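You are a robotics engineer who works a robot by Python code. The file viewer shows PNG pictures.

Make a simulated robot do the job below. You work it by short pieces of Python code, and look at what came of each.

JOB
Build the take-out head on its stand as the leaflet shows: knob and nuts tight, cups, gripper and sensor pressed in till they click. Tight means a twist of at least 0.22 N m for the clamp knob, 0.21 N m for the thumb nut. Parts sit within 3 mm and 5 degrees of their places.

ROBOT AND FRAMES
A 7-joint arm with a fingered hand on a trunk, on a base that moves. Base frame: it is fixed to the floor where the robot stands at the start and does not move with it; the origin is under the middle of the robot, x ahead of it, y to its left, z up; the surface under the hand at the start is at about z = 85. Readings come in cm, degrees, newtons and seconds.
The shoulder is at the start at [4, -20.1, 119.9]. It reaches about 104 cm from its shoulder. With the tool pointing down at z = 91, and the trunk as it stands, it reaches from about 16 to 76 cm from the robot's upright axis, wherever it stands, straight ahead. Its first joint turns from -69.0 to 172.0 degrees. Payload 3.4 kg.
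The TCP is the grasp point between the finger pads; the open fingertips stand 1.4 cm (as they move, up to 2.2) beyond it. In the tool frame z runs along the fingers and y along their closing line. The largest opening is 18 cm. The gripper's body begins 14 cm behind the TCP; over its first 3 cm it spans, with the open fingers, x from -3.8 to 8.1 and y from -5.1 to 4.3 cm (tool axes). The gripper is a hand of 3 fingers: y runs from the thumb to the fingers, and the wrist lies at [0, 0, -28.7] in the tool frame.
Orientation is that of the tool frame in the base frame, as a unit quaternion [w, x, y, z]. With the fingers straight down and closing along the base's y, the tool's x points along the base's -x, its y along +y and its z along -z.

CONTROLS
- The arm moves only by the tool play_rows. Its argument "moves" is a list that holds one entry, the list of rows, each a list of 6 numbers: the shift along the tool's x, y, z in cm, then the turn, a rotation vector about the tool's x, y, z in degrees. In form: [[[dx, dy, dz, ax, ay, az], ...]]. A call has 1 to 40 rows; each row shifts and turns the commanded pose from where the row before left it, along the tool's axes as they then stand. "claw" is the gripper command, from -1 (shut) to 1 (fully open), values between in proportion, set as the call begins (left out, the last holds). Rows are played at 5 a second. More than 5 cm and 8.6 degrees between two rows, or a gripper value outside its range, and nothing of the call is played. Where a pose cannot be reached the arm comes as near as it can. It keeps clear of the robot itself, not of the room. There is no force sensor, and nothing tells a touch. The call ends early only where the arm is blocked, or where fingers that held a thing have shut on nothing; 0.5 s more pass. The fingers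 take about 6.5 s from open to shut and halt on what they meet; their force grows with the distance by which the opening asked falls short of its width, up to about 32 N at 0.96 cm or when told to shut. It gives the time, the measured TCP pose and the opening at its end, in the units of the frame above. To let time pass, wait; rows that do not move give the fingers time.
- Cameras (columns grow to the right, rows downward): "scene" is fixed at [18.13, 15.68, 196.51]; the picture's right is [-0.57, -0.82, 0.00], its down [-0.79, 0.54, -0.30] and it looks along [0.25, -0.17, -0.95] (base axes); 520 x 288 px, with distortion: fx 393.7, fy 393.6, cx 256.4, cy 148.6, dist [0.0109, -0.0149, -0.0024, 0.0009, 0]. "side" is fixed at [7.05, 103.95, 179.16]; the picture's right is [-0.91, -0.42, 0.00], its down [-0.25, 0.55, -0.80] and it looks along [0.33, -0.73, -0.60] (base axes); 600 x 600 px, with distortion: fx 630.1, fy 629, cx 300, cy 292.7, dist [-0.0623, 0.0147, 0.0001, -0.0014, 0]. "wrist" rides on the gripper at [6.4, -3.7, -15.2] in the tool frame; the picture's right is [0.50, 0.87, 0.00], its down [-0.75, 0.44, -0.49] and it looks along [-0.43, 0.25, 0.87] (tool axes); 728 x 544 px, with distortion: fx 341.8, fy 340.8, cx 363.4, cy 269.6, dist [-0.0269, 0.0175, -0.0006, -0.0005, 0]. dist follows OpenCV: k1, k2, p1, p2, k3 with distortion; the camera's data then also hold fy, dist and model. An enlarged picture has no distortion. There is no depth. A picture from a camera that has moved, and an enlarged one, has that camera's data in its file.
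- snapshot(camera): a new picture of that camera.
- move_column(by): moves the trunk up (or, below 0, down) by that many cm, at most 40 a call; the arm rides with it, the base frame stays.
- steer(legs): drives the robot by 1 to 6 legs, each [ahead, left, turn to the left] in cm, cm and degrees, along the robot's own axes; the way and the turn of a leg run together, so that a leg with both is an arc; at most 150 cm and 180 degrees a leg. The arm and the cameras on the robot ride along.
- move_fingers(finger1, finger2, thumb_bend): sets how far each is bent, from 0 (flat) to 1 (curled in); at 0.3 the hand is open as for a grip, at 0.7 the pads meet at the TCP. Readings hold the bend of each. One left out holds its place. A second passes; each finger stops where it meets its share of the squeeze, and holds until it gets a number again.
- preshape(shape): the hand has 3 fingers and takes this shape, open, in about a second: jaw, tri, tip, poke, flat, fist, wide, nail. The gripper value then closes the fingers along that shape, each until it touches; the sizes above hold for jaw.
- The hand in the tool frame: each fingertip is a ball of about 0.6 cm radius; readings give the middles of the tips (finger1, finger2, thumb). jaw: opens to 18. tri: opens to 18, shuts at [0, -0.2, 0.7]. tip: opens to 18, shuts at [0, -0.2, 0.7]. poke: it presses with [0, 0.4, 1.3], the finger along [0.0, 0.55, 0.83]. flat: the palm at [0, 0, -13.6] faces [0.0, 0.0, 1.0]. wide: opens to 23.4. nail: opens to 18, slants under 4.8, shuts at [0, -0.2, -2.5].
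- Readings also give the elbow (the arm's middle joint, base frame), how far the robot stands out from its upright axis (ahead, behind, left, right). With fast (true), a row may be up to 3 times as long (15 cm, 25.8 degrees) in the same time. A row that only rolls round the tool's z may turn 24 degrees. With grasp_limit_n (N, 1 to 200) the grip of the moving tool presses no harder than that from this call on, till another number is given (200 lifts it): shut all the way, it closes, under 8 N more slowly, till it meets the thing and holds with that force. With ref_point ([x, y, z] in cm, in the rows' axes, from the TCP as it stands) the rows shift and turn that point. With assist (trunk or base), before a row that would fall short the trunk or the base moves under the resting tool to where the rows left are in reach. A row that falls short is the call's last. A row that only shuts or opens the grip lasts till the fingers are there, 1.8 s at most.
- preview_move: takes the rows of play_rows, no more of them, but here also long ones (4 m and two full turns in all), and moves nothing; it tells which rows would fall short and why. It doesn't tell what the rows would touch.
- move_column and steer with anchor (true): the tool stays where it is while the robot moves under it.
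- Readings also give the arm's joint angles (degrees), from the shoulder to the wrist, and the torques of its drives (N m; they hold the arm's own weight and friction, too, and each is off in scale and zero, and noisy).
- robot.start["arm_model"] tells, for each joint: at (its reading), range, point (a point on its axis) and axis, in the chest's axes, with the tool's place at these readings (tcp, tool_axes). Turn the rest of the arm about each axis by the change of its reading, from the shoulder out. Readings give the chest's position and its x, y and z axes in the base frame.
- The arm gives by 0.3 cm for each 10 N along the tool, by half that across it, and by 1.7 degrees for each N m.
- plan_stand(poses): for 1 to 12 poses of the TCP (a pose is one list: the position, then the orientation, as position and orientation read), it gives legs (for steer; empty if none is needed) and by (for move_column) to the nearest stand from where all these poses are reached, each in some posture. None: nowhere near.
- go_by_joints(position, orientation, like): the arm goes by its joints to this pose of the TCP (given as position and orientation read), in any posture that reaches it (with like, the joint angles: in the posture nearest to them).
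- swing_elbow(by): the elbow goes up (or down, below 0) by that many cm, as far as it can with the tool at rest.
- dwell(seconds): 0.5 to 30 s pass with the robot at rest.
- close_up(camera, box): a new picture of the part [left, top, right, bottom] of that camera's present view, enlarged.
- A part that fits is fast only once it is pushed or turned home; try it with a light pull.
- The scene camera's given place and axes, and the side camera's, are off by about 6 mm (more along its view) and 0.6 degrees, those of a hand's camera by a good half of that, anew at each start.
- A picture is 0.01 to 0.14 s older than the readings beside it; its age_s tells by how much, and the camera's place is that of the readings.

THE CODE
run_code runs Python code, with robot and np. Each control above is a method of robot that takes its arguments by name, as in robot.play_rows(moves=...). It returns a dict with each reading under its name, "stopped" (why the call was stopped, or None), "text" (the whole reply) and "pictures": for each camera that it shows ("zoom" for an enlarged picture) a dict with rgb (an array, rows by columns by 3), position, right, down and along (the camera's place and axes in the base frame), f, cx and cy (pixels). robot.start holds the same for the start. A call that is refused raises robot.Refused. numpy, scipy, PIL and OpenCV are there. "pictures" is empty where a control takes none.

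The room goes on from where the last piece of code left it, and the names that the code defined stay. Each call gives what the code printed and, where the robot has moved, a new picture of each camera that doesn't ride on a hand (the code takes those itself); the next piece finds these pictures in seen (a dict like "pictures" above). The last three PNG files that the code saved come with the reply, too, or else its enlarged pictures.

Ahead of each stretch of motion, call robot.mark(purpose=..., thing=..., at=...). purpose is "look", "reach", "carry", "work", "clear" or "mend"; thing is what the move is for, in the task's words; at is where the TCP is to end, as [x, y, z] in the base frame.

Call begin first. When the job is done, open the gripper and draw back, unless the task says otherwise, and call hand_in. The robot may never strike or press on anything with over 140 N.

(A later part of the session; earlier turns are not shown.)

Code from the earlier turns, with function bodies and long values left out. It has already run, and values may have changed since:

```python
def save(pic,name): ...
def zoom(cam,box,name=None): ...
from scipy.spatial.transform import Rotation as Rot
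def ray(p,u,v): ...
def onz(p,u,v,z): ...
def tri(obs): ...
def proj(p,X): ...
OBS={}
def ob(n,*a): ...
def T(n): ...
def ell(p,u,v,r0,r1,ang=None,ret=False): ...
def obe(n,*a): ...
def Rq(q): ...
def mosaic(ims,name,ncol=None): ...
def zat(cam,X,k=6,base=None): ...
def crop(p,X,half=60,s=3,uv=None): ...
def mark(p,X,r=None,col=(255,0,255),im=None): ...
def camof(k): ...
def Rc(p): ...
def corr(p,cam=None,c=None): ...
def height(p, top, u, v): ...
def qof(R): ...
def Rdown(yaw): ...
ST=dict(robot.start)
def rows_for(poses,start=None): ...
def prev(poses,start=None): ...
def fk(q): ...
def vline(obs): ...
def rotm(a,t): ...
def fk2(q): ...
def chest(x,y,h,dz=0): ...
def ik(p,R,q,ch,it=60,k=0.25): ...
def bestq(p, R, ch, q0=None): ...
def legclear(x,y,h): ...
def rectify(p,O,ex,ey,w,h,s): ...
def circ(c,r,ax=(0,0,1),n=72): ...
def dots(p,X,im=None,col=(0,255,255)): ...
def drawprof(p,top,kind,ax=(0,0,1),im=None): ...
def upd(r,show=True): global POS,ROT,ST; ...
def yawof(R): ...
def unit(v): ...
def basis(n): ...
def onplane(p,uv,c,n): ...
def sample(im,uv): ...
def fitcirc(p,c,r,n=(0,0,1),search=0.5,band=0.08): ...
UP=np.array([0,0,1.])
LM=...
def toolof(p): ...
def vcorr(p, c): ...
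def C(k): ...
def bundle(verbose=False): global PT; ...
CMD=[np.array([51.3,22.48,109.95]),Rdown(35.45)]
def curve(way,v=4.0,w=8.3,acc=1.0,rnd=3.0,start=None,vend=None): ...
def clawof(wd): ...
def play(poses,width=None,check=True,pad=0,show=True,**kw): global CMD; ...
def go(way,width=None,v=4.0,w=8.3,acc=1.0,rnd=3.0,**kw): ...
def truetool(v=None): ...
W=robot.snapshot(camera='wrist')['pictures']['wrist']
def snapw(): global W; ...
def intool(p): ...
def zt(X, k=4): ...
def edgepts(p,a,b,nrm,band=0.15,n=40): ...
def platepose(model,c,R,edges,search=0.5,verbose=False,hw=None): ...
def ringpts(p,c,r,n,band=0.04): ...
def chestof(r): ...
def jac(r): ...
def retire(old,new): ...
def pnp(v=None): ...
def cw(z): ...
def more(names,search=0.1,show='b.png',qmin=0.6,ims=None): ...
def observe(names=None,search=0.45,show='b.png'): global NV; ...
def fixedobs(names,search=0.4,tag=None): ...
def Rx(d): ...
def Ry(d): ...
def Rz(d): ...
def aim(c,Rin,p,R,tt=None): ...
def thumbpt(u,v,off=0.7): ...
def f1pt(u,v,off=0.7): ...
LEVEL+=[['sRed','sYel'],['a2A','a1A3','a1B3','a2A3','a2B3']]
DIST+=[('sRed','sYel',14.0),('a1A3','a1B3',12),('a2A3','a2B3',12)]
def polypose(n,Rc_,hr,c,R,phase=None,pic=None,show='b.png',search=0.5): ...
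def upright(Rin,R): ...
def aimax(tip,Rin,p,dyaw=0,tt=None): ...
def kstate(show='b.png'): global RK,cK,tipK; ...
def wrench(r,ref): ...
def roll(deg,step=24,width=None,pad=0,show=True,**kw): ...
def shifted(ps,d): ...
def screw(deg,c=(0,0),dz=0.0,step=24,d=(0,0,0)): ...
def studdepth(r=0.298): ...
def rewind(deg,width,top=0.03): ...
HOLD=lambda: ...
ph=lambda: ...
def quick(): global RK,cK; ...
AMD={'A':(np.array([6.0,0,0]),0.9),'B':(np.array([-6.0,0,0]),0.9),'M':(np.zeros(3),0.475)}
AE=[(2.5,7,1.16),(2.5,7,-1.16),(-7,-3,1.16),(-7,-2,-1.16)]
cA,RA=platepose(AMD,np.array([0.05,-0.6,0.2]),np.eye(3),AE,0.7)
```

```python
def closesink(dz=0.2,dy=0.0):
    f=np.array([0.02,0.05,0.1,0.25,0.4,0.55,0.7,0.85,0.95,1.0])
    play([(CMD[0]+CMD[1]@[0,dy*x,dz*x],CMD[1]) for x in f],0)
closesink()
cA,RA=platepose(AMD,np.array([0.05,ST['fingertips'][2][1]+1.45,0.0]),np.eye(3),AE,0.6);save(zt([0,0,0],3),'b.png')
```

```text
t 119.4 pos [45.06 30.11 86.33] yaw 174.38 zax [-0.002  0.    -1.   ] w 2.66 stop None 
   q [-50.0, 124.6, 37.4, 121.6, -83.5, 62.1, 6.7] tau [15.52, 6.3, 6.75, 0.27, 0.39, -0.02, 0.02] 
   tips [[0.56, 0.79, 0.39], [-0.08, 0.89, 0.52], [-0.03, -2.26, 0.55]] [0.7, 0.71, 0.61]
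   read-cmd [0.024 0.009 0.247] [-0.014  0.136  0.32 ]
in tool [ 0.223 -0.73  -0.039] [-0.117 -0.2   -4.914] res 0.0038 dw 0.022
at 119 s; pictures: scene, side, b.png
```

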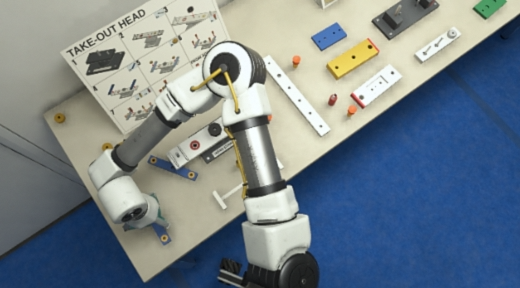

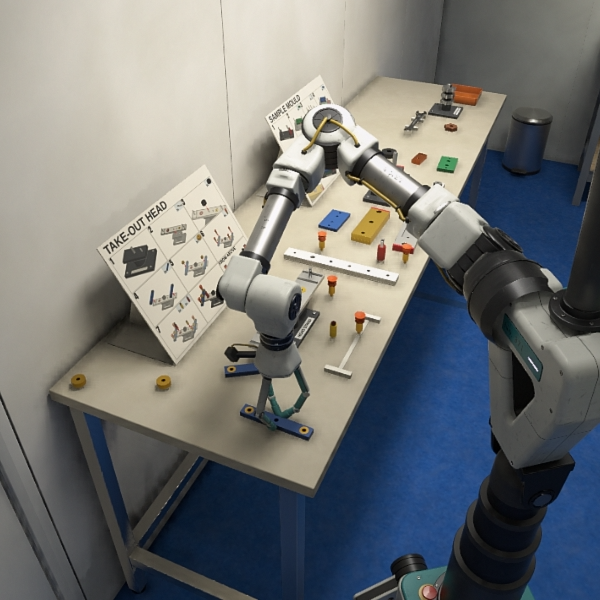

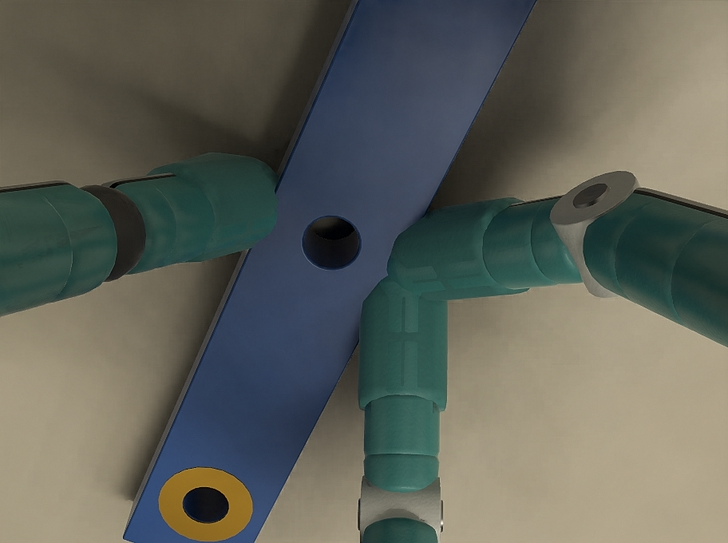

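```python
for i,r in zip(range(1,7),[.35,.6,.45,.45,.45,.45]): LM[f'bar{i}']=(r,UP)
for i in range(1,7):
    c,rr,q=fitcirc(C('w_bar'),PT[f'bar{i}'],LM[f'bar{i}'][0],UP,0,0.2);LM[f'bar{i}']=(rr,UP);print(i,rr,q)
RT=Rdown(181.4)@RA.T;S=PT['studR2']
tp=S+[0,0,1.2+1.6]-RT@cA-[-0.05,0.2,0.15]
ps=curve([(CMD[0]+[0,-1,12.5],CMD[1]),(np.array([55.5,10,99.5]),Rdown(177)),(tp+[0,0.5,2.5],RT),(tp,RT)],v=3.5,acc=0.7,rnd=3.5);print(len(ps),[(p.round(1)) for p,_ in ps][3:10])
play(ps)
cA,RA=platepose(AMD,cA,RA,AE,0.6);observe();save(W,'a.png')
```

```text
1 0.3415772162065341 0.8472222222222222
2 0.6478036681051367 0.7777777777777778
3 0.4478973197100714 0.8333333333333334
4 0.45186241483401307 0.9027777777777778
5 0.4491663435614747 1.0
6 0.4514903646792502 0.9861111111111112
21 [array([45. , 29.6, 91.9]), array([45. , 29.4, 95. ]), array([45.6, 28.2, 97.9]), array([47. , 25.4, 98.8]), array([48.6, 22.5, 98.9]), array([50.2, 19.6, 99. ]), array([51.8, 16.7, 99.2])]
t 124.8 pos [55.85 -9.99 96.63] yaw 176.68 zax [ 0.002  0.004 -1.   ] w 2.66 stop None 
   q [-53.2, 64.2, 81.8, 101.3, -100.4, 113.7, -66.8] tau [1.97, 12.8, 8.53, 3.11, 0.9, 0.12, -0.01] 
   tips [[0.56, 0.79, 0.39], [-0.03, 0.95, 0.48], [-0.03, -2.26, 0.55]] [0.7, 0.71, 0.61]
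   read-cmd [-0.015  0.2    0.171] [0.112 0.081 0.192]
in tool [ 0.231 -0.73  -0.051] [ 0.446 -0.219 -5.438] res 0.003 dw 0.023
  sYel2 [ 0.012 -0.053  0.   ] 1.157 1.0
  bar2 [ 0.031 -0.104  0.   ] 0.657 1.0
  bar4 [ 0.006 -0.098  0.   ] 0.458 1.0
  bar5 [-0.008 -0.091  0.   ] 0.457 1.0
  bar6 [-0.028 -0.087  0.   ] 0.457 1.0
  pin_top [0.01  0.017 0.   ] 0.252 0.97
  bar1 [-0.004 -0.004  0.   ] 0.357 1.0
pnp (array([-0.037,  0.058, -0.073, -0.024,  0.008,  0.038]), [('pin_top', 1.1), ('bar1', 0.6), ('bar2', 0.3), ('bar4', 0.5), ('bar5', 0.3), ('bar6', 0.1), ('sYel2', 1.1)])
true-cmd [0.03  0.219 0.153] [0.05  0.085 0.281]
at 125 s; pictures: scene, side, b.png, a.png
```

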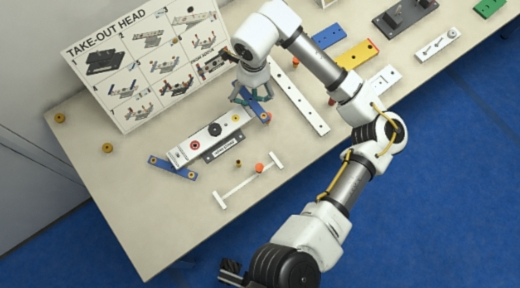

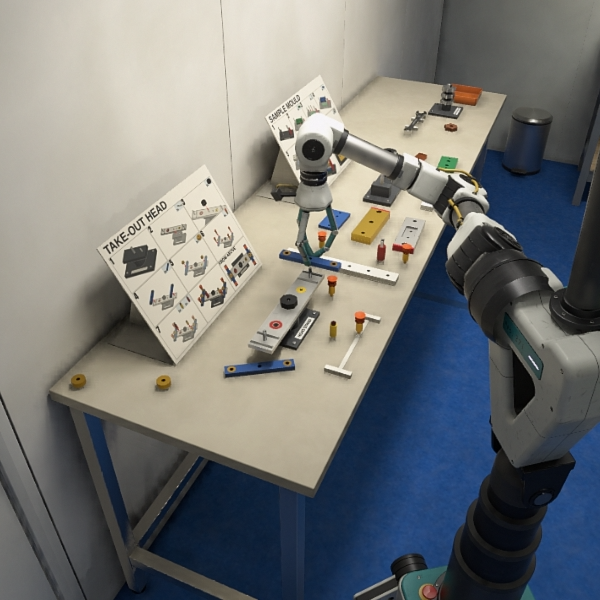

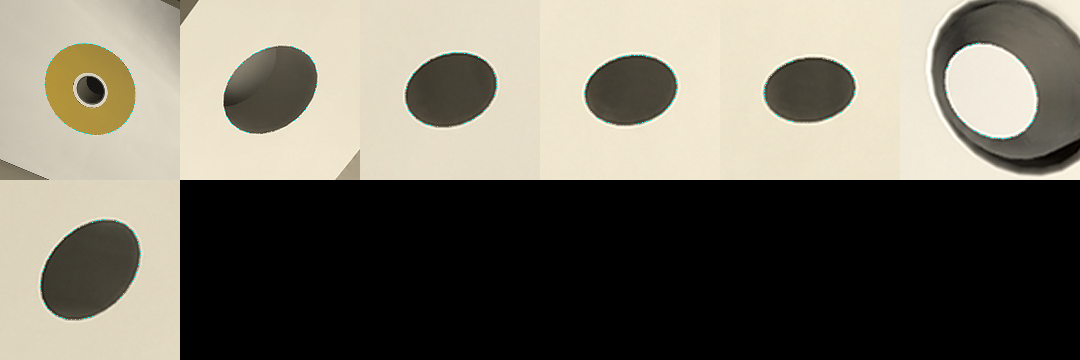

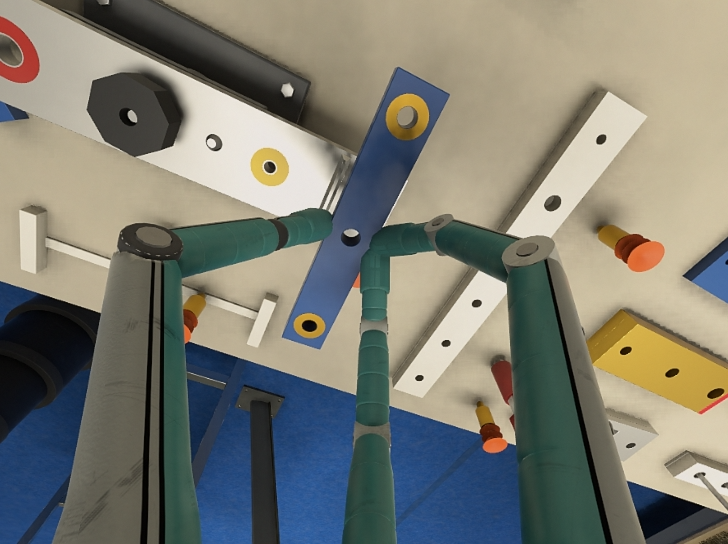

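```python
LM['cupA']=(1.25,UP);LM['cupB']=(1.25,UP);more(['cupA','cupB'],0.3,None)
fixedobs(['cupC'],0.2)
FT=np.array([[0.7,3.51,-2.05,5.24,-6.93],[3.7,6.02,-2.46,6.82,-7.61],[6.0,7.59,-2.99,7.51,-8.09],[9.6,9.26,-3.33,7.65,-8.14]])
def handpts(rs):
    out=[]
    for az,r in zip((30,150,270),np.broadcast_to(rs,3)):
        f=[np.interp(r,FT[:,0],FT[:,j]) for j in range(1,5)];e=np.array([np.cos(np.radians(az)),np.sin(np.radians(az)),0])
        J=[e*r+[0,0,.7],e*f[0]+[0,0,f[1]],e*f[2]+[0,0,f[3]],e*3.2+[0,0,-14]]
        for a,b,ra in zip(J[:-1],J[1:],(.72,.72,.85)):
            for t in np.linspace(0,1,14): out.append(np.r_[a+t*(b-a),ra if (t>0.1 or a is not J[0]) else .62])
    return np.array(out)
def boxd(X,c,yaw,h):
    L=np.abs((X-c)@Rz(yaw))-h;return np.linalg.norm(np.maximum(L,0),axis=1)+np.minimum(L.max(1),0)
def cyld(X,c,r,z0,z1):
    d=np.c_[np.linalg.norm(X[:,:2]-np.array(c)[:2],axis=1)-r,np.abs(X[:,2]-(z0+z1)/2)-(z1-z0)/2];return np.linalg.norm(np.maximum(d,0),axis=1)+np.minimum(d.max(1),0)
BOX={'beam':(np.array([55.75,3.2,90.62]),1.45,np.array([2.8,15,.5])),'armR':(np.array([56.07,-9.28,91.73]),1.45,np.array([7.5,1.18,.6])),'base':(np.array([55.75,3.2,85.65]),1.45,np.array([5,7,.55]))}
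def clear(p,R,rs,names):
    H=handpts(rs);X=H[:,:3]@R.T+p;return min([(boxd(X,*BOX[n])-H[:,3]).min() for n in names]+[(X[:,2]-85.15-H[:,3]).min()])
cc=PT['cupC'];print(cc)
for zg in (87.0,87.6,89.3):
  for th in (0,15,20,25,30,35,40,50):
    best=[]
    for az in range(200,300,10):
        Tl=Rot.from_rotvec(np.radians(th)*np.array([-np.sin(np.radians(az)),np.cos(np.radians(az)),0])).as_matrix()
        for yaw in range(0,120,5):
            R=Tl@Rdown(yaw);p=np.array([cc[0],cc[1],zg])-R[:,2]*0.7
            best.append((round(clear(p,R,1.9,['beam','armR','base']),2),az,yaw))
    print(zg,th,max(best))
print('beam only',max((round(min(clear(np.array([cc[0],cc[1],z]),Rdown(y),2.2,['beam','base']) for z in np.arange(88,94,.5)),2),y) for y in range(0,120,5)))
save(zat('side',cc,5),'a.png')
```

```text
cupA [ 0.05  -0.007  0.   ] 1.248 0.96
  cupB [ 0.044 -0.009  0.   ] 1.253 1.0
cupC side [0.018 0.064 0.   ] 1.248 0.88 True
cupC scene [0.038 0.025 0.   ] 1.251 0.43 False
[ 51.317 -11.958  90.593]
87.0 0 (np.float64(0.36), 290, 60)
87.0 15 (np.float64(-0.01), 200, 65)
87.0 20 (np.float64(0.03), 200, 85)
87.0 25 (np.float64(0.12), 220, 90)
87.0 30 (np.float64(0.32), 210, 85)
87.0 35 (np.float64(0.29), 200, 80)
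87.0 40 (np.float64(0.23), 200, 85)
87.0 50 (np.float64(0.37), 220, 5)
87.6 0 (np.float64(0.19), 290, 60)
87.6 15 (np.float64(-0.13), 200, 65)
87.6 20 (np.float64(-0.23), 200, 65)
87.6 25 (np.float64(-0.04), 220, 90)
87.6 30 (np.float64(0.09), 210, 85)
87.6 35 (np.float64(0.25), 200, 80)
87.6 40 (np.float64(0.36), 200, 80)
87.6 50 (np.float64(0.49), 200, 80)
89.3 0 (np.float64(-0.75), 290, 65)
89.3 15 (np.float64(-0.75), 210, 95)
89.3 20 (np.float64(-0.67), 230, 5)
89.3 25 (np.float64(-0.49), 210, 0)
89.3 30 (np.float64(-0.34), 210, 0)
89.3 35 (np.float64(-0.18), 200, 115)
89.3 40 (np.float64(-0.07), 210, 0)
89.3 50 (np.float64(0.24), 200, 110)
beam only (np.float64(0.74), 55)
at 125 s; pictures: a.png
```

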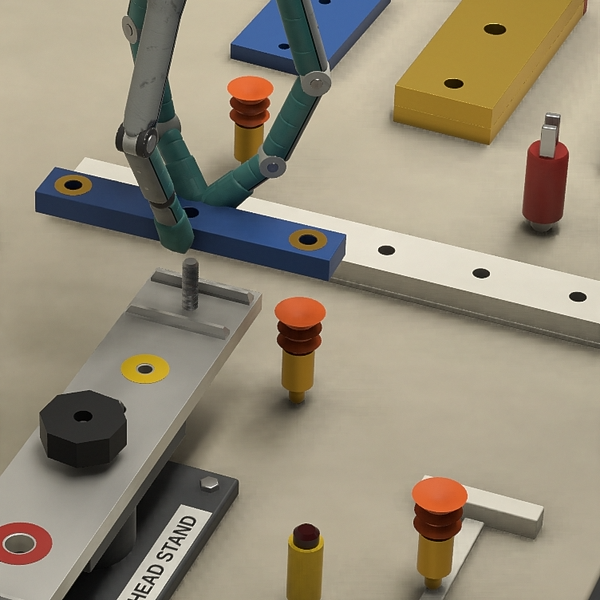

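```python
LEVEL+=[['sRed','sRed2','sYel2']];DIST+=[('sRed2','sYel2',14.0)]
bundle(['sRed2','sYel2','studL2','studR','cupC','cupA','cupB','a1A3','a1B3'])
ex=unit(PT['sYel2']-PT['sRed2']);BYAW=np.degrees(np.arctan2(ex[1],ex[0]))+180;BC=(PT['sYel2']+PT['sRed2'])/2
PT['studR2']=BC+12.5*ex;PT['studR2'][2]=PT['studR'][2];PT['studL2']=BC-12.5*ex;PT['studL2'][2]=PT['studL'][2];print(BYAW,PT['studR2'],PT['studL2']);S=PT['studR2']
import io,contextlib
def astate(model=None):
    global cA,RA
    cA,RA=platepose(model or AMD,cA,RA,AE,0.3)
    with contextlib.redirect_stdout(io.StringIO()): observe(show=None)
    print(pnp()[1])
    a,b=truetool();print('true-cmd',a-CMD[0],'arm bottom-stud',a+b@(cA+RA[:,2]*1.2)-S,'yaw %.2f'%yawof(b@RA),'tilt',np.degrees((b@RA)[:2,2]))
tp,tR=aim(cA,RA,S+[0,0,1.2+0.25],Rdown(BYAW+90))
go([(tp+[0,0,0.7],tR),(tp,tR)],v=0.6,w=3,acc=0.25,rnd=0.3)
astate();save(zat('side',S,6),'a.png')
```

```text
wrist cal [ 0.027  0.102 -0.262  0.181  0.236  0.525] rms px 0.31 {24: array([ 0.015, -0.018, -0.003,  0.022,  0.012,  0.013]), 25: array([-0.082,  0.057,  0.086,  0.061,  0.056, -0.016]), 26: array([-0.04 ,  0.029, -0.072,  0.006,  0.012,  0.032])}
cupA [ 61.706 -29.962  90.54 ] [0.6 0.5 0.7 0.1]
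cupB [ 39.114 -33.672  90.522] [0.2 0.5 0.5 0.1]
cupC [ 51.344 -11.974  90.513] [1.2 0.2 0.3 0.7 0.1 0.4 0.2 0.2 0.4]
a1B3 [60.169 22.248 86.323] [0.1 0.4 0.4 0.3 0.2 0.1 0.2 0.3 0.3 0.3 0.2 0.1 0.  0.4 0.2 0.3 0.1]
a1A3 [50.233 15.525 86.329] [0.3 0.1 0.1 0.5 0.3 0.2 0.2 0.7 0.  0.1]
studR [56.076 -9.307 93.823] [0.  0.2 0.7 0.2 0.1 0.  0.1 0.  0.3 0.4]
sRed2 [55.561 10.176 91.112] [0.2 0.3 0.5]
sYel2 [55.92  -3.817 91.116] [0.3 0.2 0.2]
91.46728248878105 [56.061 -9.317 93.823] [55.421 15.675 93.808]
t 126.7 pos [ 55.74 -10.2   95.28] yaw 176.21 zax [ 0.004 -0.01  -1.   ] w 2.66 stop None 
   q [-53.4, 63.4, 80.2, 102.3, -101.4, 112.1, -66.1] tau [1.21, 11.47, 9.25, 2.36, 0.76, 0.09, -0.11] 
   tips [[0.56, 0.79, 0.39], [-0.03, 0.95, 0.48], [-0.03, -2.26, 0.55]] [0.7, 0.71, 0.61]
   read-cmd [-0.013  0.02   0.207] [-0.052  0.09   0.462]
in tool [ 0.221 -0.73  -0.027] [ 0.47  -0.216 -5.425] res 0.0025 dw 0.023
[('pin_top', 0.3), ('bar1', 0.3), ('bar2', 0.2), ('bar4', 0.2), ('bar5', 0.1), ('bar6', 0.1), ('cupA', 0.2), ('cupB', 0.2), ('sYel2', 0.2)]
true-cmd [-0.005  0.166  0.154] arm bottom-stud [-0.043 -0.025  0.225] yaw -178.43 tilt [ 0.03  -0.083]
at 127 s; pictures: scene, side, a.png
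```

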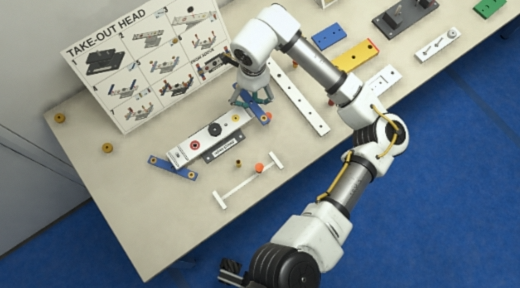

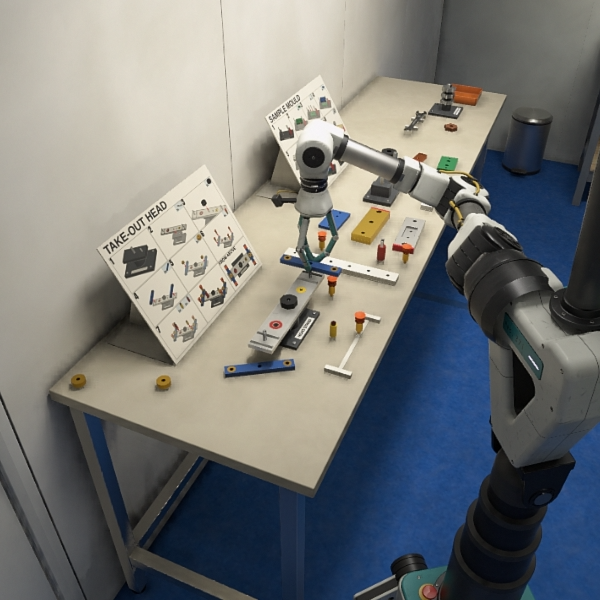

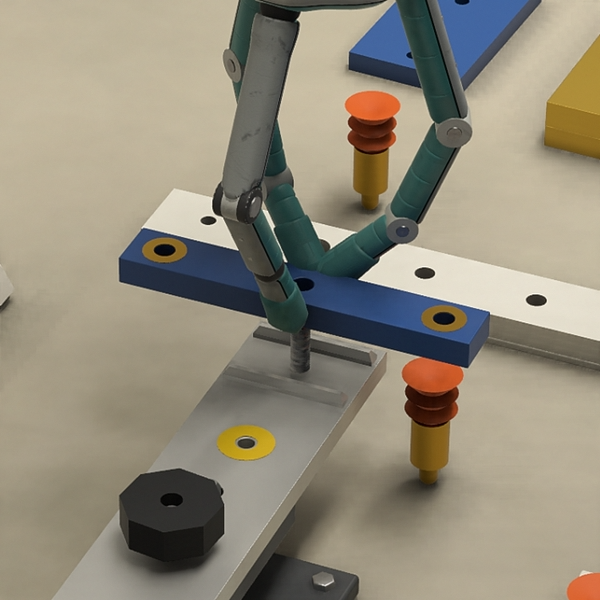

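```python
AM2={k:AMD[k] for k in 'AB'}
go([(CMD[0]+[0.04,0.02,-1.0],CMD[1])],v=0.4,acc=0.25,show=False)
astate(AM2);a,b=truetool();assert (a-CMD[0])[2]<0.35
go([(CMD[0]+[0,0,-1.7],CMD[1])],v=0.5,acc=0.25)
astate(AM2);save(zat('side',S,6),'a.png');save(zt([0,0,0],3),'b.png')
```

```text
in tool [ 0.221 -0.733 -0.028] [ 0.477 -0.206 -5.454] res 0.0029 dw 0.026
[('pin_top', 0.2), ('bar1', 0.3), ('bar2', 0.2), ('bar4', 0.5), ('bar5', 0.1), ('bar6', 0.4), ('cupA', 0.3), ('cupB', 0.4), ('sYel2', 0.2)]
true-cmd [0.02  0.107 0.2  ] arm bottom-stud [ 0.023 -0.064 -0.73 ] yaw -178.38 tilt [ 0.075 -0.181]
t 129.3 pos [ 55.68 -10.1   92.73] yaw 176.21 zax [ 0.004 -0.01  -1.   ] w 2.66 stop None 
   q [-53.5, 62.0, 77.1, 102.6, -102.5, 108.8, -66.4] tau [0.47, 11.3, 7.39, 3.29, 0.81, 0.03, -0.06] 
   tips [[0.56, 0.79, 0.39], [-0.03, 0.95, 0.48], [-0.03, -2.26, 0.55]] [0.7, 0.71, 0.61]
   read-cmd [-0.113  0.1    0.357] [-0.052  0.09   0.462]
in tool [ 0.225 -0.716 -0.031] [ 0.578 -0.268 -5.578] res 0.0026 dw 0.025
[('pin_top', 0.9), ('bar1', 0.4), ('bar2', 0.2), ('bar4', 0.3), ('bar5', 0.3), ('bar6', 0.4), ('cupA', 0.6), ('cupB', 0.4), ('sYel2', 1.6)]
true-cmd [-0.04   0.109  0.325] arm bottom-stud [-0.035 -0.077 -2.301] yaw -178.28 tilt [ 0.065 -0.07 ]
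at 129 s; pictures: scene, side, a.png, b.png
```

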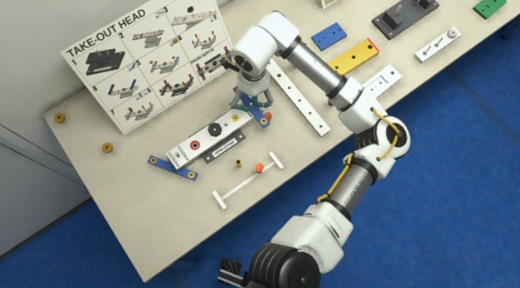

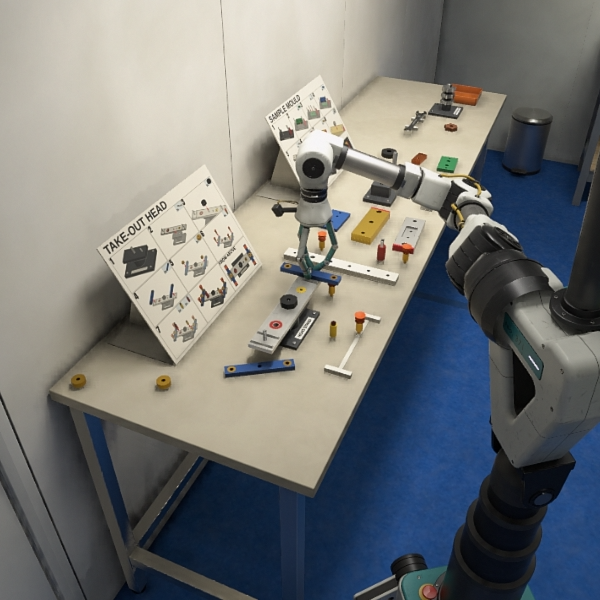

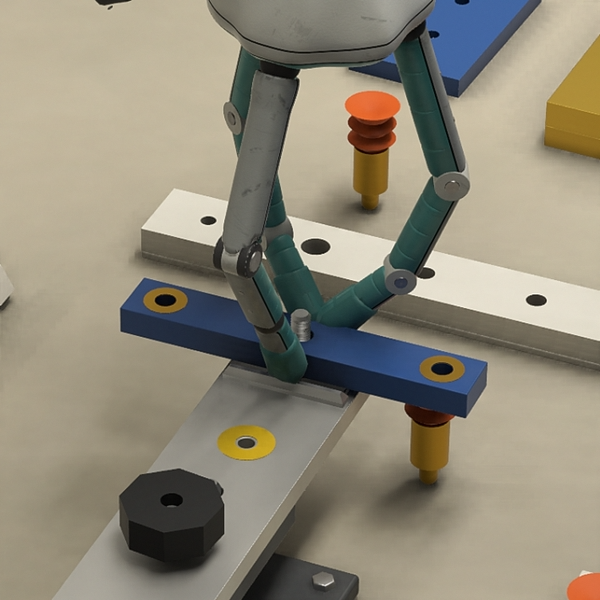

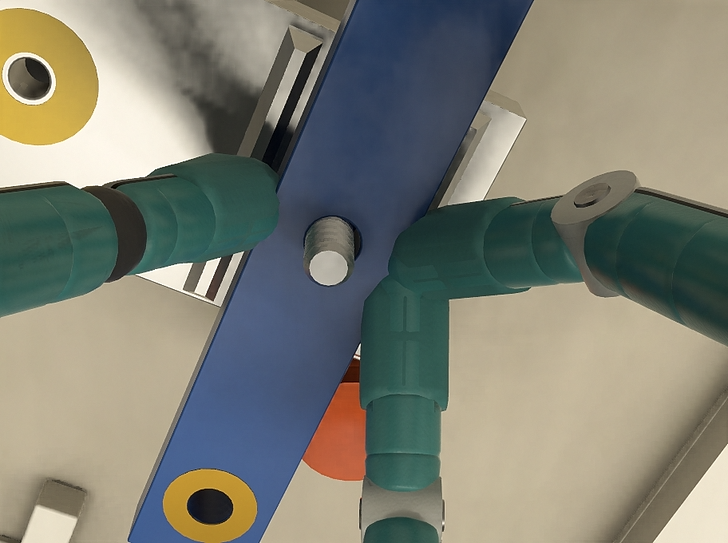

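```python
robot.mark(purpose='clear',thing='cross arm',at=list(map(float,CMD[0]+[0,0,5])))
play([(CMD[0]+[0,0.03*min(i,2),0.075*i],CMD[1]) for i in range(1,7)],5.0)
cA=cA+[0,0,0.65];astate(AM2);save(zat('side',S,6),'a.png')
A1=(PT['a1A3']+PT['a1B3'])/2;e1=unit(PT['a1B3']-PT['a1A3']);y1=np.degrees(np.arctan2(e1[1],e1[0]));print(A1,y1)
BOX['beam']=(np.array([BC[0],BC[1],90.6]),1.47,np.array([2.8,15,.5]))
for yaw in (y1,y1+180):
  for s in (0,0.4,0.8,1.5):
    row=[]
    for pitch in (0,5,10,15,20):
      best=[]
      for rl in (-20,-10,0,10,20,30):
        R=Rot.from_rotvec(np.radians(pitch)*np.cross(UP,e1)).as_matrix()@Rot.from_rotvec(-np.radians(rl)*e1).as_matrix()@Rdown(yaw)
        p=A1+e1*s-[0,0,0.55]+R@[0,0.6,-0.7]
        H=handpts([2.2,2.2,2.8]);X=H[:,:3]@R.T+p;H2=handpts([1,1,2.1]);X2=H2[:,:3]@R.T+p
        best.append(round(float(min((boxd(X,*BOX['beam'])-H[:,3]).min(),(boxd(X2,*BOX['beam'])-H2[:,3]).min())),1))
      row.append(best)
    print(round(yaw),s,row)
```

```text
t 131.4 pos [ 55.72 -10.23  92.96] yaw 176.21 zax [ 0.004 -0.01  -1.   ] w 5.09 stop None 
   q [-53.4, 62.2, 77.3, 102.5, -102.4, 109.1, -66.4] tau [1.05, 12.08, 8.68, 2.04, 0.74, 0.15, -0.08] 
   tips [[2.7, 1.49, 0.7], [-2.82, 1.59, 0.74], [-0.03, -3.04, 0.81]] [0.59, 0.59, 0.59]
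   read-cmd [-0.073 -0.09   0.137] [-0.052  0.09   0.462]
in tool [ 0.232 -0.799  0.558] [ 0.851 -0.39  -5.054] res 0.0024 dw 0.026
[('pin_top', 0.7), ('bar1', 0.1), ('bar2', 0.2), ('bar3', 0.9), ('bar4', 0.6), ('bar5', 0.1), ('bar6', 0.5), ('cupA', 0.5), ('cupB', 0.4), ('sYel2', 1.1), ('studR2', 0.4)]
true-cmd [-0.005  0.096  0.059] arm bottom-stud [ 0.013  0.052 -2.707] yaw -178.78 tilt [-0.06  0.21]
[55.201 18.886 86.326] 34.08617794274231
34 0 [[0.0, -0.7, -1.2, -1.2, -1.2, -1.1], [-0.1, -0.4, -0.9, -1.2, -1.2, -1.1], [-0.4, -0.1, -0.6, -1.0, -1.2, -1.2], [-0.2, 0.2, -0.3, -0.7, -1.1, -1.2], [0.0, 0.5, 0.0, -0.4, -0.7, -0.9]]
34 0.4 [[-0.1, -0.3, -0.9, -1.2, -1.2, -1.1], [-0.4, -0.0, -0.6, -1.0, -1.2, -1.1], [-0.3, 0.2, -0.3, -0.7, -1.1, -1.2], [-0.0, 0.5, 0.0, -0.4, -0.8, -0.9], [0.3, 0.8, 0.3, -0.1, -0.5, -0.7]]
34 0.8 [[-0.4, -0.0, -0.6, -1.0, -1.2, -1.1], [-0.4, 0.3, -0.3, -0.7, -1.1, -1.1], [-0.1, 0.5, 0.0, -0.4, -0.8, -1.0], [0.2, 0.8, 0.3, -0.1, -0.5, -0.7], [0.5, 1.0, 0.6, 0.2, -0.2, -0.4]]
34 1.5 [[-0.4, 0.4, 0.0, -0.5, -0.9, -1.1], [-0.0, 0.6, 0.3, -0.1, -0.6, -0.7], [0.3, 0.9, 0.6, 0.2, -0.2, -0.5], [0.6, 1.2, 0.9, 0.5, 0.1, -0.1], [0.8, 1.4, 1.2, 0.8, 0.4, 0.2]]
214 0 [[-1.2, -1.2, -1.2, -1.1, -1.0, -0.7], [-1.2, -1.2, -1.2, -1.1, -1.1, -1.1], [-1.1, -1.1, -1.2, -1.2, -1.2, -1.1], [-1.1, -1.1, -1.1, -1.2, -1.1, -1.1], [-1.2, -1.2, -1.1, -1.1, -1.2, -1.1]]
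214 0.4 [[-1.2, -1.2, -1.2, -1.1, -1.1, -0.9], [-1.2, -1.2, -1.2, -1.1, -1.1, -1.1], [-1.1, -1.1, -1.2, -1.2, -1.2, -1.1], [-1.1, -1.1, -1.1, -1.2, -1.1, -1.1], [-1.2, -1.2, -1.1, -1.1, -1.2, -1.1]]
214 0.8 [[-1.2, -1.2, -1.2, -1.1, -1.1, -1.1], [-1.2, -1.2, -1.2, -1.1, -1.1, -1.2], [-1.1, -1.1, -1.2, -1.2, -1.2, -1.1], [-1.1, -1.1, -1.1, -1.2, -1.1, -1.1], [-1.2, -1.2, -1.1, -1.1, -1.2, -1.1]]
214 1.5 [[-1.2, -1.2, -1.2, -1.1, -1.1, -1.2], [-1.2, -1.2, -1.2, -1.1, -1.1, -1.2], [-1.1, -1.1, -1.2, -1.2, -1.2, -1.1], [-1.1, -1.1, -1.1, -1.2, -1.1, -1.1], [-1.2, -1.2, -1.1, -1.1, -1.2, -1.1]]
at 131 s; pictures: scene, side, a.png
```

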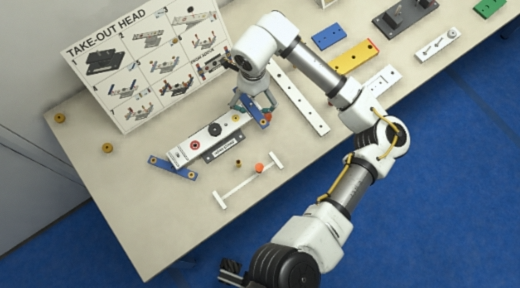

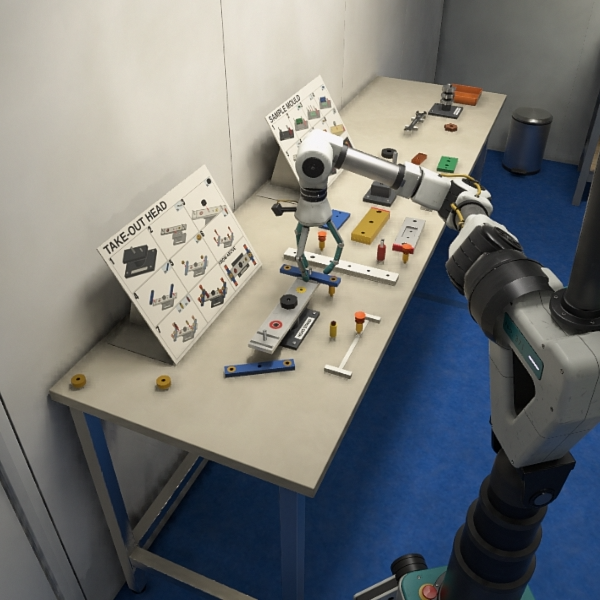

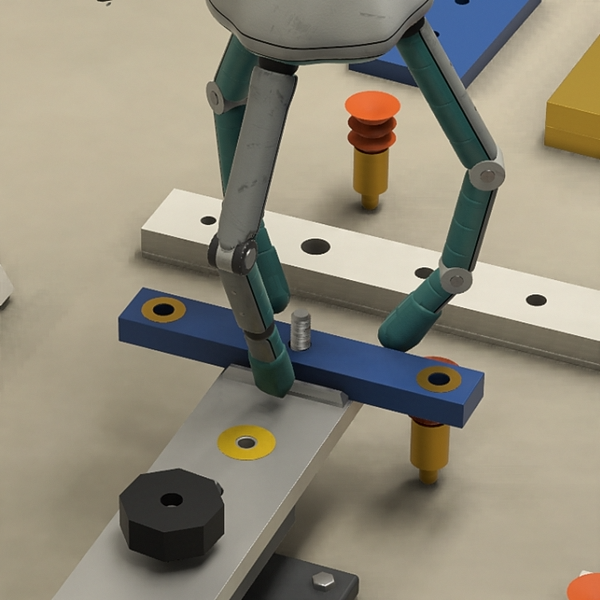

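```python
a,b=truetool();PT['rA']=a+b@(cA+RA[:,0]*6);PT['rB']=a+b@(cA-RA[:,0]*6);LM['rA']=(.9,UP);LM['rB']=(.9,UP);more(['rA','rB'],0.1,None);print(PT['rA'],PT['rB'])
R1=Rdown(y1);g=lambda s,h:A1+e1*s+R1[:,1]*0.62+[0,0,0.14+h]
robot.mark(purpose='reach',thing='cross arm',at=list(map(float,g(2.7,0))))
off=np.array([0.1,-0.12,-0.2])
ps=curve([(CMD[0]+[0,0,5],Rdown(172)),(np.array([57,8,99]),Rdown(95)),(g(4.6,10.5),Rdown(y1+6)),(g(4.6,6)+off,R1),(g(4.0,2.5)+off,R1)],v=3.5,acc=0.8,rnd=2)
print(len(ps),[round(clear(p,R,3.0,['beam']),1) for p,R in ps],[round(clear(g(2.7+1.3*t,2.5*t),R1,3.0,['beam']),2) for t in (1,.75,.5,.25)])
play(ps)
observe();save(W,'a.png')
```

```text
rA [-0.    -0.004  0.   ] 0.9 1.0
  rB [ 0.001 -0.008  0.   ] 0.899 1.0
[62.074 -9.141 92.311] [50.077 -9.397 92.322]
24 [np.float64(0.9), np.float64(2.2), np.float64(4.3), np.float64(5.5), np.float64(5.6), np.float64(5.7), np.float64(5.9), np.float64(6.0), np.float64(6.1), np.float64(6.2), np.float64(6.4), np.float64(6.5), np.float64(6.5), np.float64(6.2), np.float64(6.0), np.float64(5.7), np.float64(5.4), np.float64(5.1), np.float64(5.0), np.float64(4.0), np.float64(2.1), np.float64(1.6), np.float64(1.6), np.float64(1.8)] [np.float64(1.59), np.float64(1.58), np.float64(1.24), np.float64(0.62)]
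t 136.7 pos [58.11 21.5  88.98] yaw 34.44 zax [-0.003 -0.005 -1.   ] w 5.09 stop None 
   q [-47.9, 107.7, 40.8, 105.3, -82.8, 75.7, 118.5] tau [13.74, 9.98, 8.79, 0.0, 0.76, -0.02, -0.14] 
   tips [[2.7, 1.49, 0.7], [-2.82, 1.59, 0.74], [-0.03, -3.04, 0.81]] [0.59, 0.59, 0.59]
   read-cmd [-0.156 -0.022  0.216] [-0.286  0.152  0.355]
  a1A3 [-0.001  0.028  0.   ] 0.899 1.0
  a1B3 [-0.011  0.042  0.   ] 0.899 1.0
  nutNear [-0.012 -0.001  0.   ] 0.43 1.0
  studL2 [-0.005 -0.016  0.   ] 0.299 1.0
pnp (array([ 0.01 , -0.039,  0.003,  0.002, -0.004, -0.073]), [('nutNear', 0.2), ('a1B3', 0.2), ('a1A3', 0.1)])
true-cmd [-0.173  0.123  0.113] [-0.217  0.186  0.305]
at 137 s; pictures: scene, side, b.png, a.png
```

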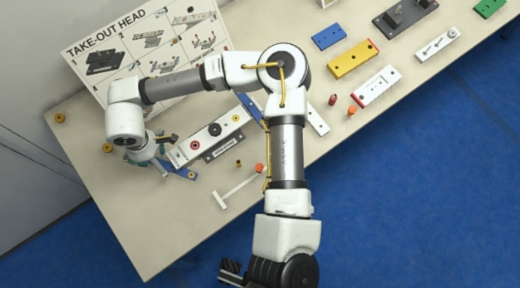

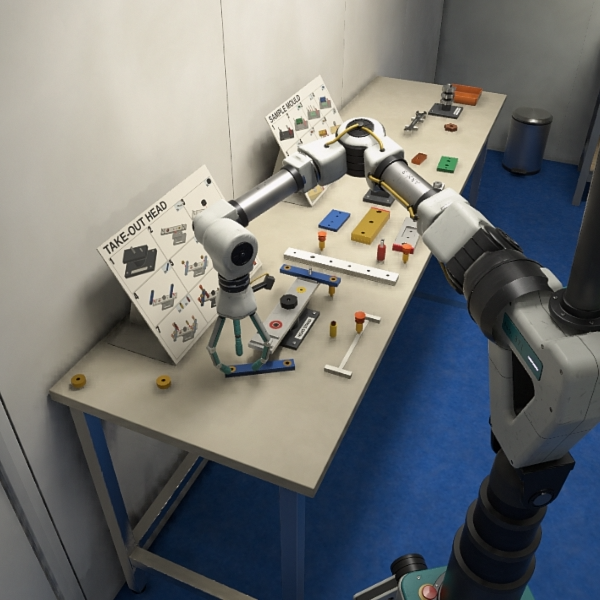

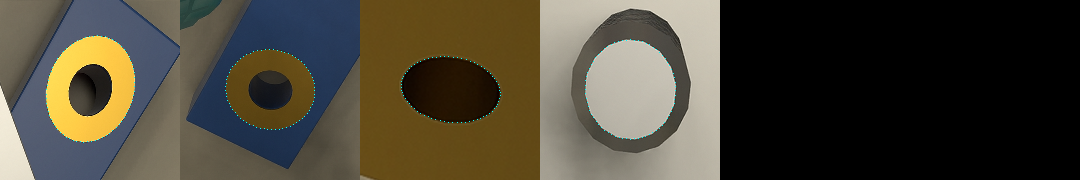

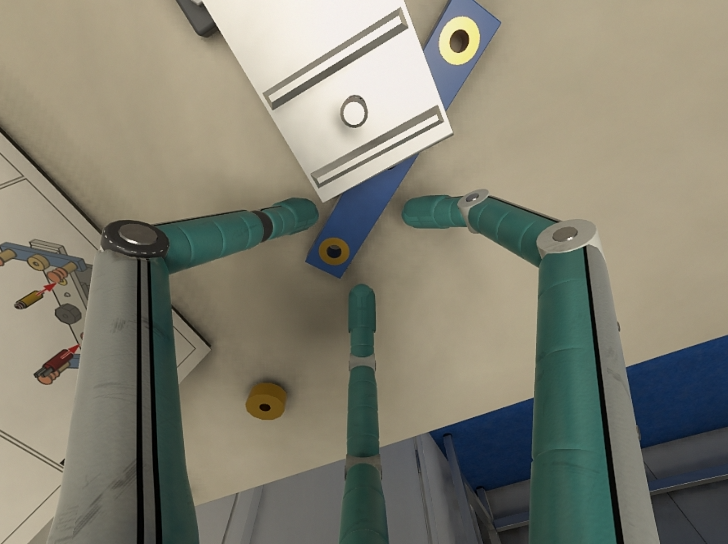

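```python
tp,tR=aim(np.array([2.6,-0.62,0.14]),np.eye(3),A1,R1)
H=handpts([1,1,2.2]);print('clearance',(boxd(H[:,:3]@R1.T+g(2.6,-0.2),*BOX['beam'])-H[:,3]).min())
go([(tp+e1*0.3+[0,0,0.9],tR),(tp-[0,0,0.04],tR)],v=1.0,acc=0.4,rnd=0.5,show=False)
observe(show=None);a,b=truetool();m=b.T@(A1-a);print(m)
closesink(0.2+np.clip(m[2]-0.14,-0.1,0.15))
LM.pop('a1A3');LM.pop('a1B3')
snapw();save(W,'c.png')
robot.mark(purpose='carry',thing='cross arm',at=[58.0,16.4,92.7])
assert 2.2<ST['width']<3.2
go([(CMD[0]+[0.15,0.35,0.8],CMD[1]),(CMD[0]+[0.6,3.6,1.8],CMD[1])],v=1.2,acc=0.35,rnd=0.7)
snapw();save(W,'a.png')
cA,RA=platepose(AMD,np.array([2.7,-0.8,0.0]),np.eye(3),[(0,7,1.16),(0,7,-1.16),(-7,-5,-1.16)],0.9,verbose=True)
```

```text
clearance 0.9776369265348392
  a1A3 [ 0.027 -0.019  0.   ] 0.891 1.0
  a1B3 [-0.044 -0.081  0.   ] 0.892 1.0
  nutNear [0.019 0.004 0.   ] 0.432 1.0
  studL2 [ 0.004 -0.004  0.   ] 0.325 0.6
pnp (array([-0.007,  0.017,  0.111, -0.019, -0.019,  0.054]), [('nutNear', 0.3), ('a1B3', 0.6), ('a1A3', 0.2), ('studL2', 0.1)])
true-cmd [-0.144  0.232  0.104] [-0.037  0.111  0.092]
[ 2.683 -0.704  0.082]
t 141.9 pos [57.03 20.73 86.29] yaw 33.83 zax [ 0.001  0.002 -1.   ] w 2.76 stop None 
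   q [-49.0, 106.0, 38.9, 107.5, -85.4, 72.8, 120.2] tau [13.82, 9.91, 9.0, 1.02, 0.77, 0.02, -0.03] 
   tips [[0.29, 0.99, 0.31], [-0.27, 1.01, 0.46], [-0.02, -2.05, 0.47]] [0.7, 0.7, 0.62]
   read-cmd [-0.151 -0.005  0.119] [-0.074  0.11   0.045]
t 143.9 pos [57.72 24.39 88.11] yaw 33.83 zax [ 0.001  0.004 -1.   ] w 2.75 stop None 
   q [-49.9, 112.4, 40.2, 105.0, -81.3, 71.6, 122.1] tau [16.35, 8.98, 9.07, 0.12, 0.8, 0.18, -0.06] 
   tips [[0.29, 0.99, 0.31], [-0.27, 1.01, 0.46], [-0.02, -2.05, 0.47]] [0.7, 0.7, 0.62]
   read-cmd [-0.061  0.055  0.139] [0.036 0.143 0.045]
A [ 8.728 -0.826  0.   ] 0.881 1.0
B [-3.367 -0.456  0.   ] 0.926 0.93
M [ 2.795 -0.649  0.   ] 0.493 0.72
in tool [ 2.785 -0.641  0.034] [-0.602 -2.682 -1.216] res 0.005 dw 0.025
at 144 s; pictures: scene, side, c.png, a.png
```

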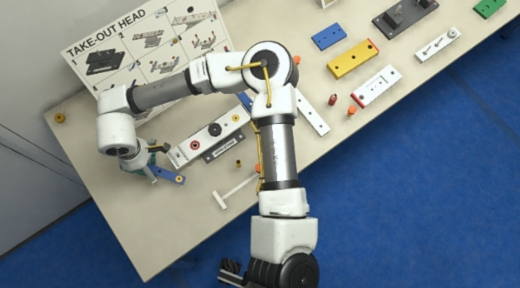

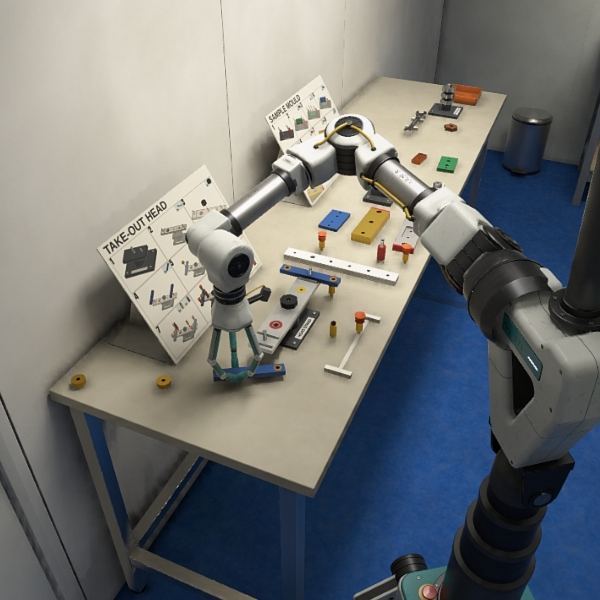

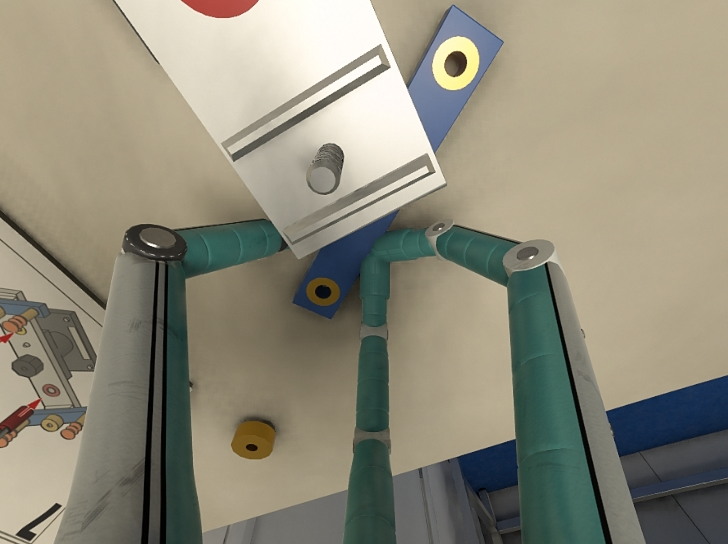

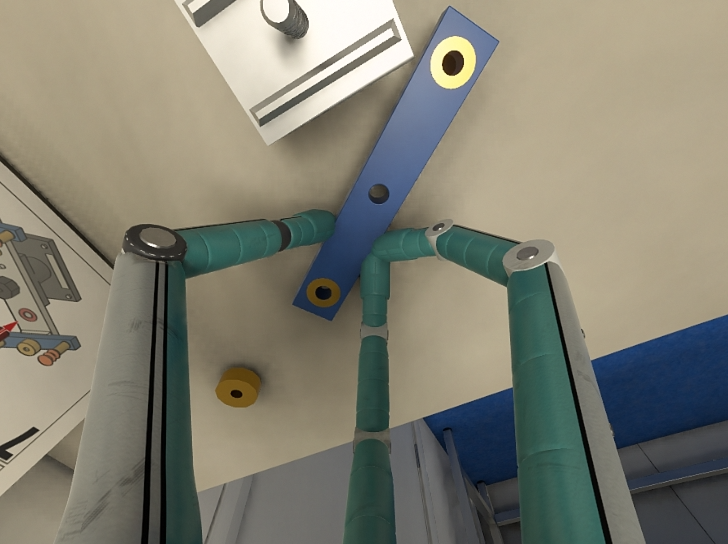

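```python
AE=[(0,7,1.16),(0,7,-1.16),(-7,-5,-1.16)];S=PT['studL2']
RT=Rdown(BYAW-90)@RA.T;tp=S+[0,0,1.2+1.6]-RT@cA-[-0.1,0.17,0.15]
ps=curve([(CMD[0]+[0.1,1.0,1.5],Rdown(31)),(CMD[0]+[0.3,1.0,10],Rdown(18)),(tp+[0,0.5,1.5],RT),(tp,RT)],v=2.5,w=6,acc=0.55,rnd=2)
AP=np.array([[x,y,z] for x in np.linspace(-7.5,7.5,31) for y in(-1.2,1.2) for z in (0,1.2)])@RA.T+cA
print([(round(clear(p,R,[1,1,2.1],['beam']),1),round(min(boxd(AP@R.T+p,*BOX['beam']).min(),cyld(AP@R.T+p,S,.4,91,93.8).min()),1)) for p,R in ps])
play(ps);astate();save(W,'a.png')
```

```text
[(np.float64(1.8), np.float64(2.2)), (np.float64(2.7), np.float64(1.7)), (np.float64(3.2), np.float64(1.7)), (np.float64(4.1), np.float64(2.2)), (np.float64(5.3), np.float64(3.6)), (np.float64(6.7), np.float64(5.6)), (np.float64(6.0), np.float64(5.0)), (np.float64(5.5), np.float64(3.5)), (np.float64(5.5), np.float64(2.9)), (np.float64(5.0), np.float64(2.5)), (np.float64(4.3), np.float64(1.9)), (np.float64(4.0), np.float64(1.6))]
t 146.6 pos [58.03 16.14 96.71] yaw 0.59 zax [-0.048 -0.012 -0.999] w 2.75 stop None 
   q [-34.0, 100.0, 39.8, 104.0, -80.5, 91.8, 145.3] tau [11.7, 14.98, 9.38, -0.02, 0.86, 0.11, -0.07] 
   tips [[0.29, 0.99, 0.31], [-0.27, 1.01, 0.46], [-0.02, -2.05, 0.47]] [0.7, 0.7, 0.62]
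   read-cmd [-0.271 -0.018  0.356] [-0.043  0.077  0.322]
in tool [ 2.776 -0.646  0.019] [-0.285 -2.462 -1.399] res 0.0028 dw 0.023
[('pin_top', 0.3), ('nutFar', 0.3), ('nutNear', 0.3), ('sRed2', 0.8)]
true-cmd [-0.168  0.089  0.218] arm bottom-stud [-0.061 -0.111  1.691] yaw 2.00 tilt [-0.359 -0.439]
at 147 s; pictures: scene, side, a.png
```

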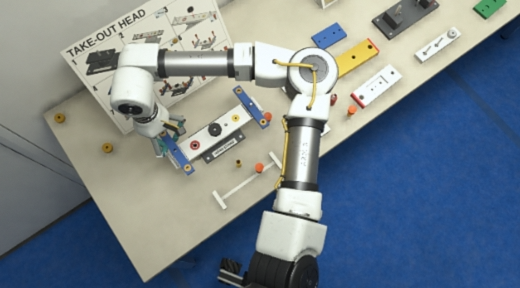

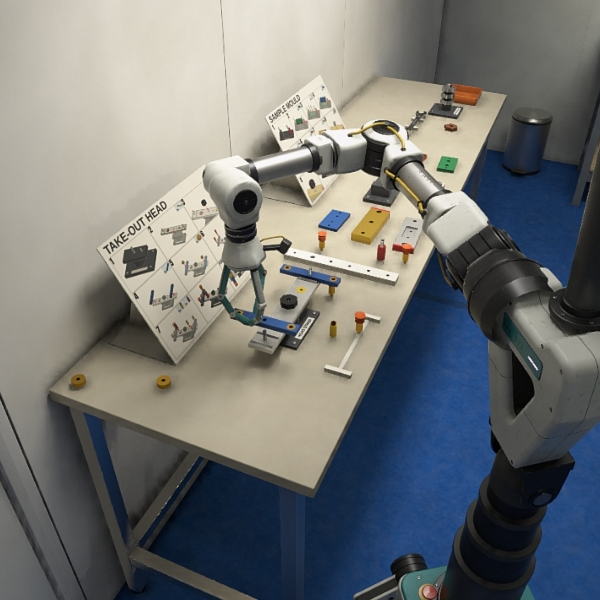

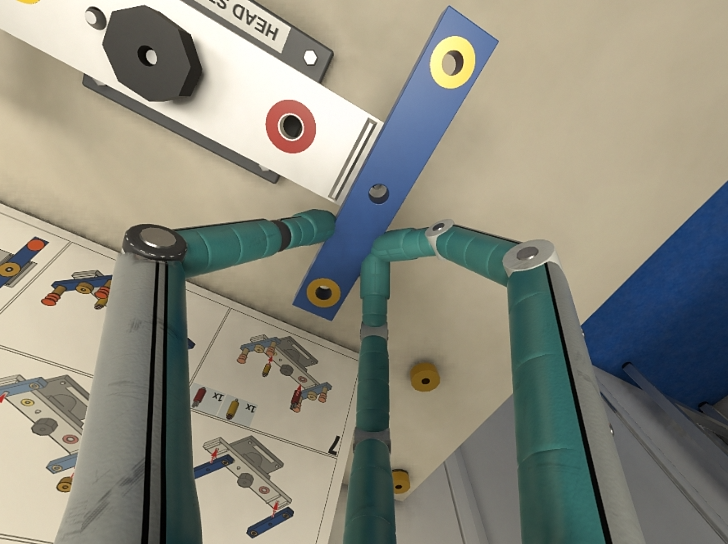

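```python
tp,tR=aim(cA,RA,S+[0,0,1.2+0.25],Rdown(BYAW-90))
go([(tp+[0,0,0.7],tR),(tp,tR)],v=0.6,w=3,acc=0.25,rnd=0.3,show=False)
astate();a,b=truetool();e=a+b@(cA+RA[:,2]*1.2)-S;assert np.hypot(*e[:2])<0.2
d=np.array([-e[0],-e[1],0])*0.8
go([(CMD[0]+d+[0,0,-0.15],CMD[1]),(CMD[0]+d+[0,0,-1.0],CMD[1])],v=0.4,acc=0.2,rnd=0.05,show=False)
astate(AM2);a,b=truetool();e=a+b@(cA+RA[:,2]*1.2)-S;assert e[2]<-0.5
go([(CMD[0]+[0,0,-2.5-e[2]],CMD[1])],v=0.5,acc=0.25)
astate(AM2);save(zat('side',S,6),'a.png');save(zt([1.5,0,0],3),'b.png')
```

```text
in tool [ 2.777 -0.646  0.022] [-0.3   -2.509 -1.402] res 0.0027 dw 0.022
[('nutFar', 0.1), ('nutNear', 0.2), ('sRed2', 0.1)]
true-cmd [-0.156  0.116  0.107] arm bottom-stud [0.01  0.025 0.14 ] yaw 1.50 tilt [-0.031  0.022]
in tool [ 2.786 -0.647  0.041] [-0.533 -2.812 -1.427] res 0.0028 dw 0.025
[('nutFar', 0.2), ('nutNear', 0.2), ('sRed2', 0.2), ('studL2', 0.3)]
true-cmd [-0.103  0.144  0.166] arm bottom-stud [ 0.051  0.035 -0.82 ] yaw 1.55 tilt [0.274 0.248]
t 150.7 pos [58.22 16.09 92.7 ] yaw 0.01 zax [-0.044 -0.006 -0.999] w 2.76 stop None 
   q [-36.6, 99.6, 37.0, 104.4, -82.4, 86.2, 145.5] tau [10.14, 14.13, 7.92, 0.18, 0.64, -0.44, -0.09] 
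   tips [[0.29, 0.99, 0.31], [-0.27, 1.01, 0.46], [-0.02, -2.05, 0.47]] [0.7, 0.7, 0.62]
   read-cmd [-0.134 -0.125  0.444] [-0.149  0.208  0.275]
in tool [ 2.786 -0.645  0.038] [-0.247 -2.8   -1.437] res 0.0029 dw 0.025
[('nutFar', 0.1), ('nutNear', 0.2), ('sRed2', 0.1), ('studL2', 0.1)]
true-cmd [-0.09   0.09   0.398] arm bottom-stud [ 0.065 -0.023 -2.265] yaw 1.56 tilt [ 0.289 -0.115]
at 151 s; pictures: scene, side, a.png, b.png
```

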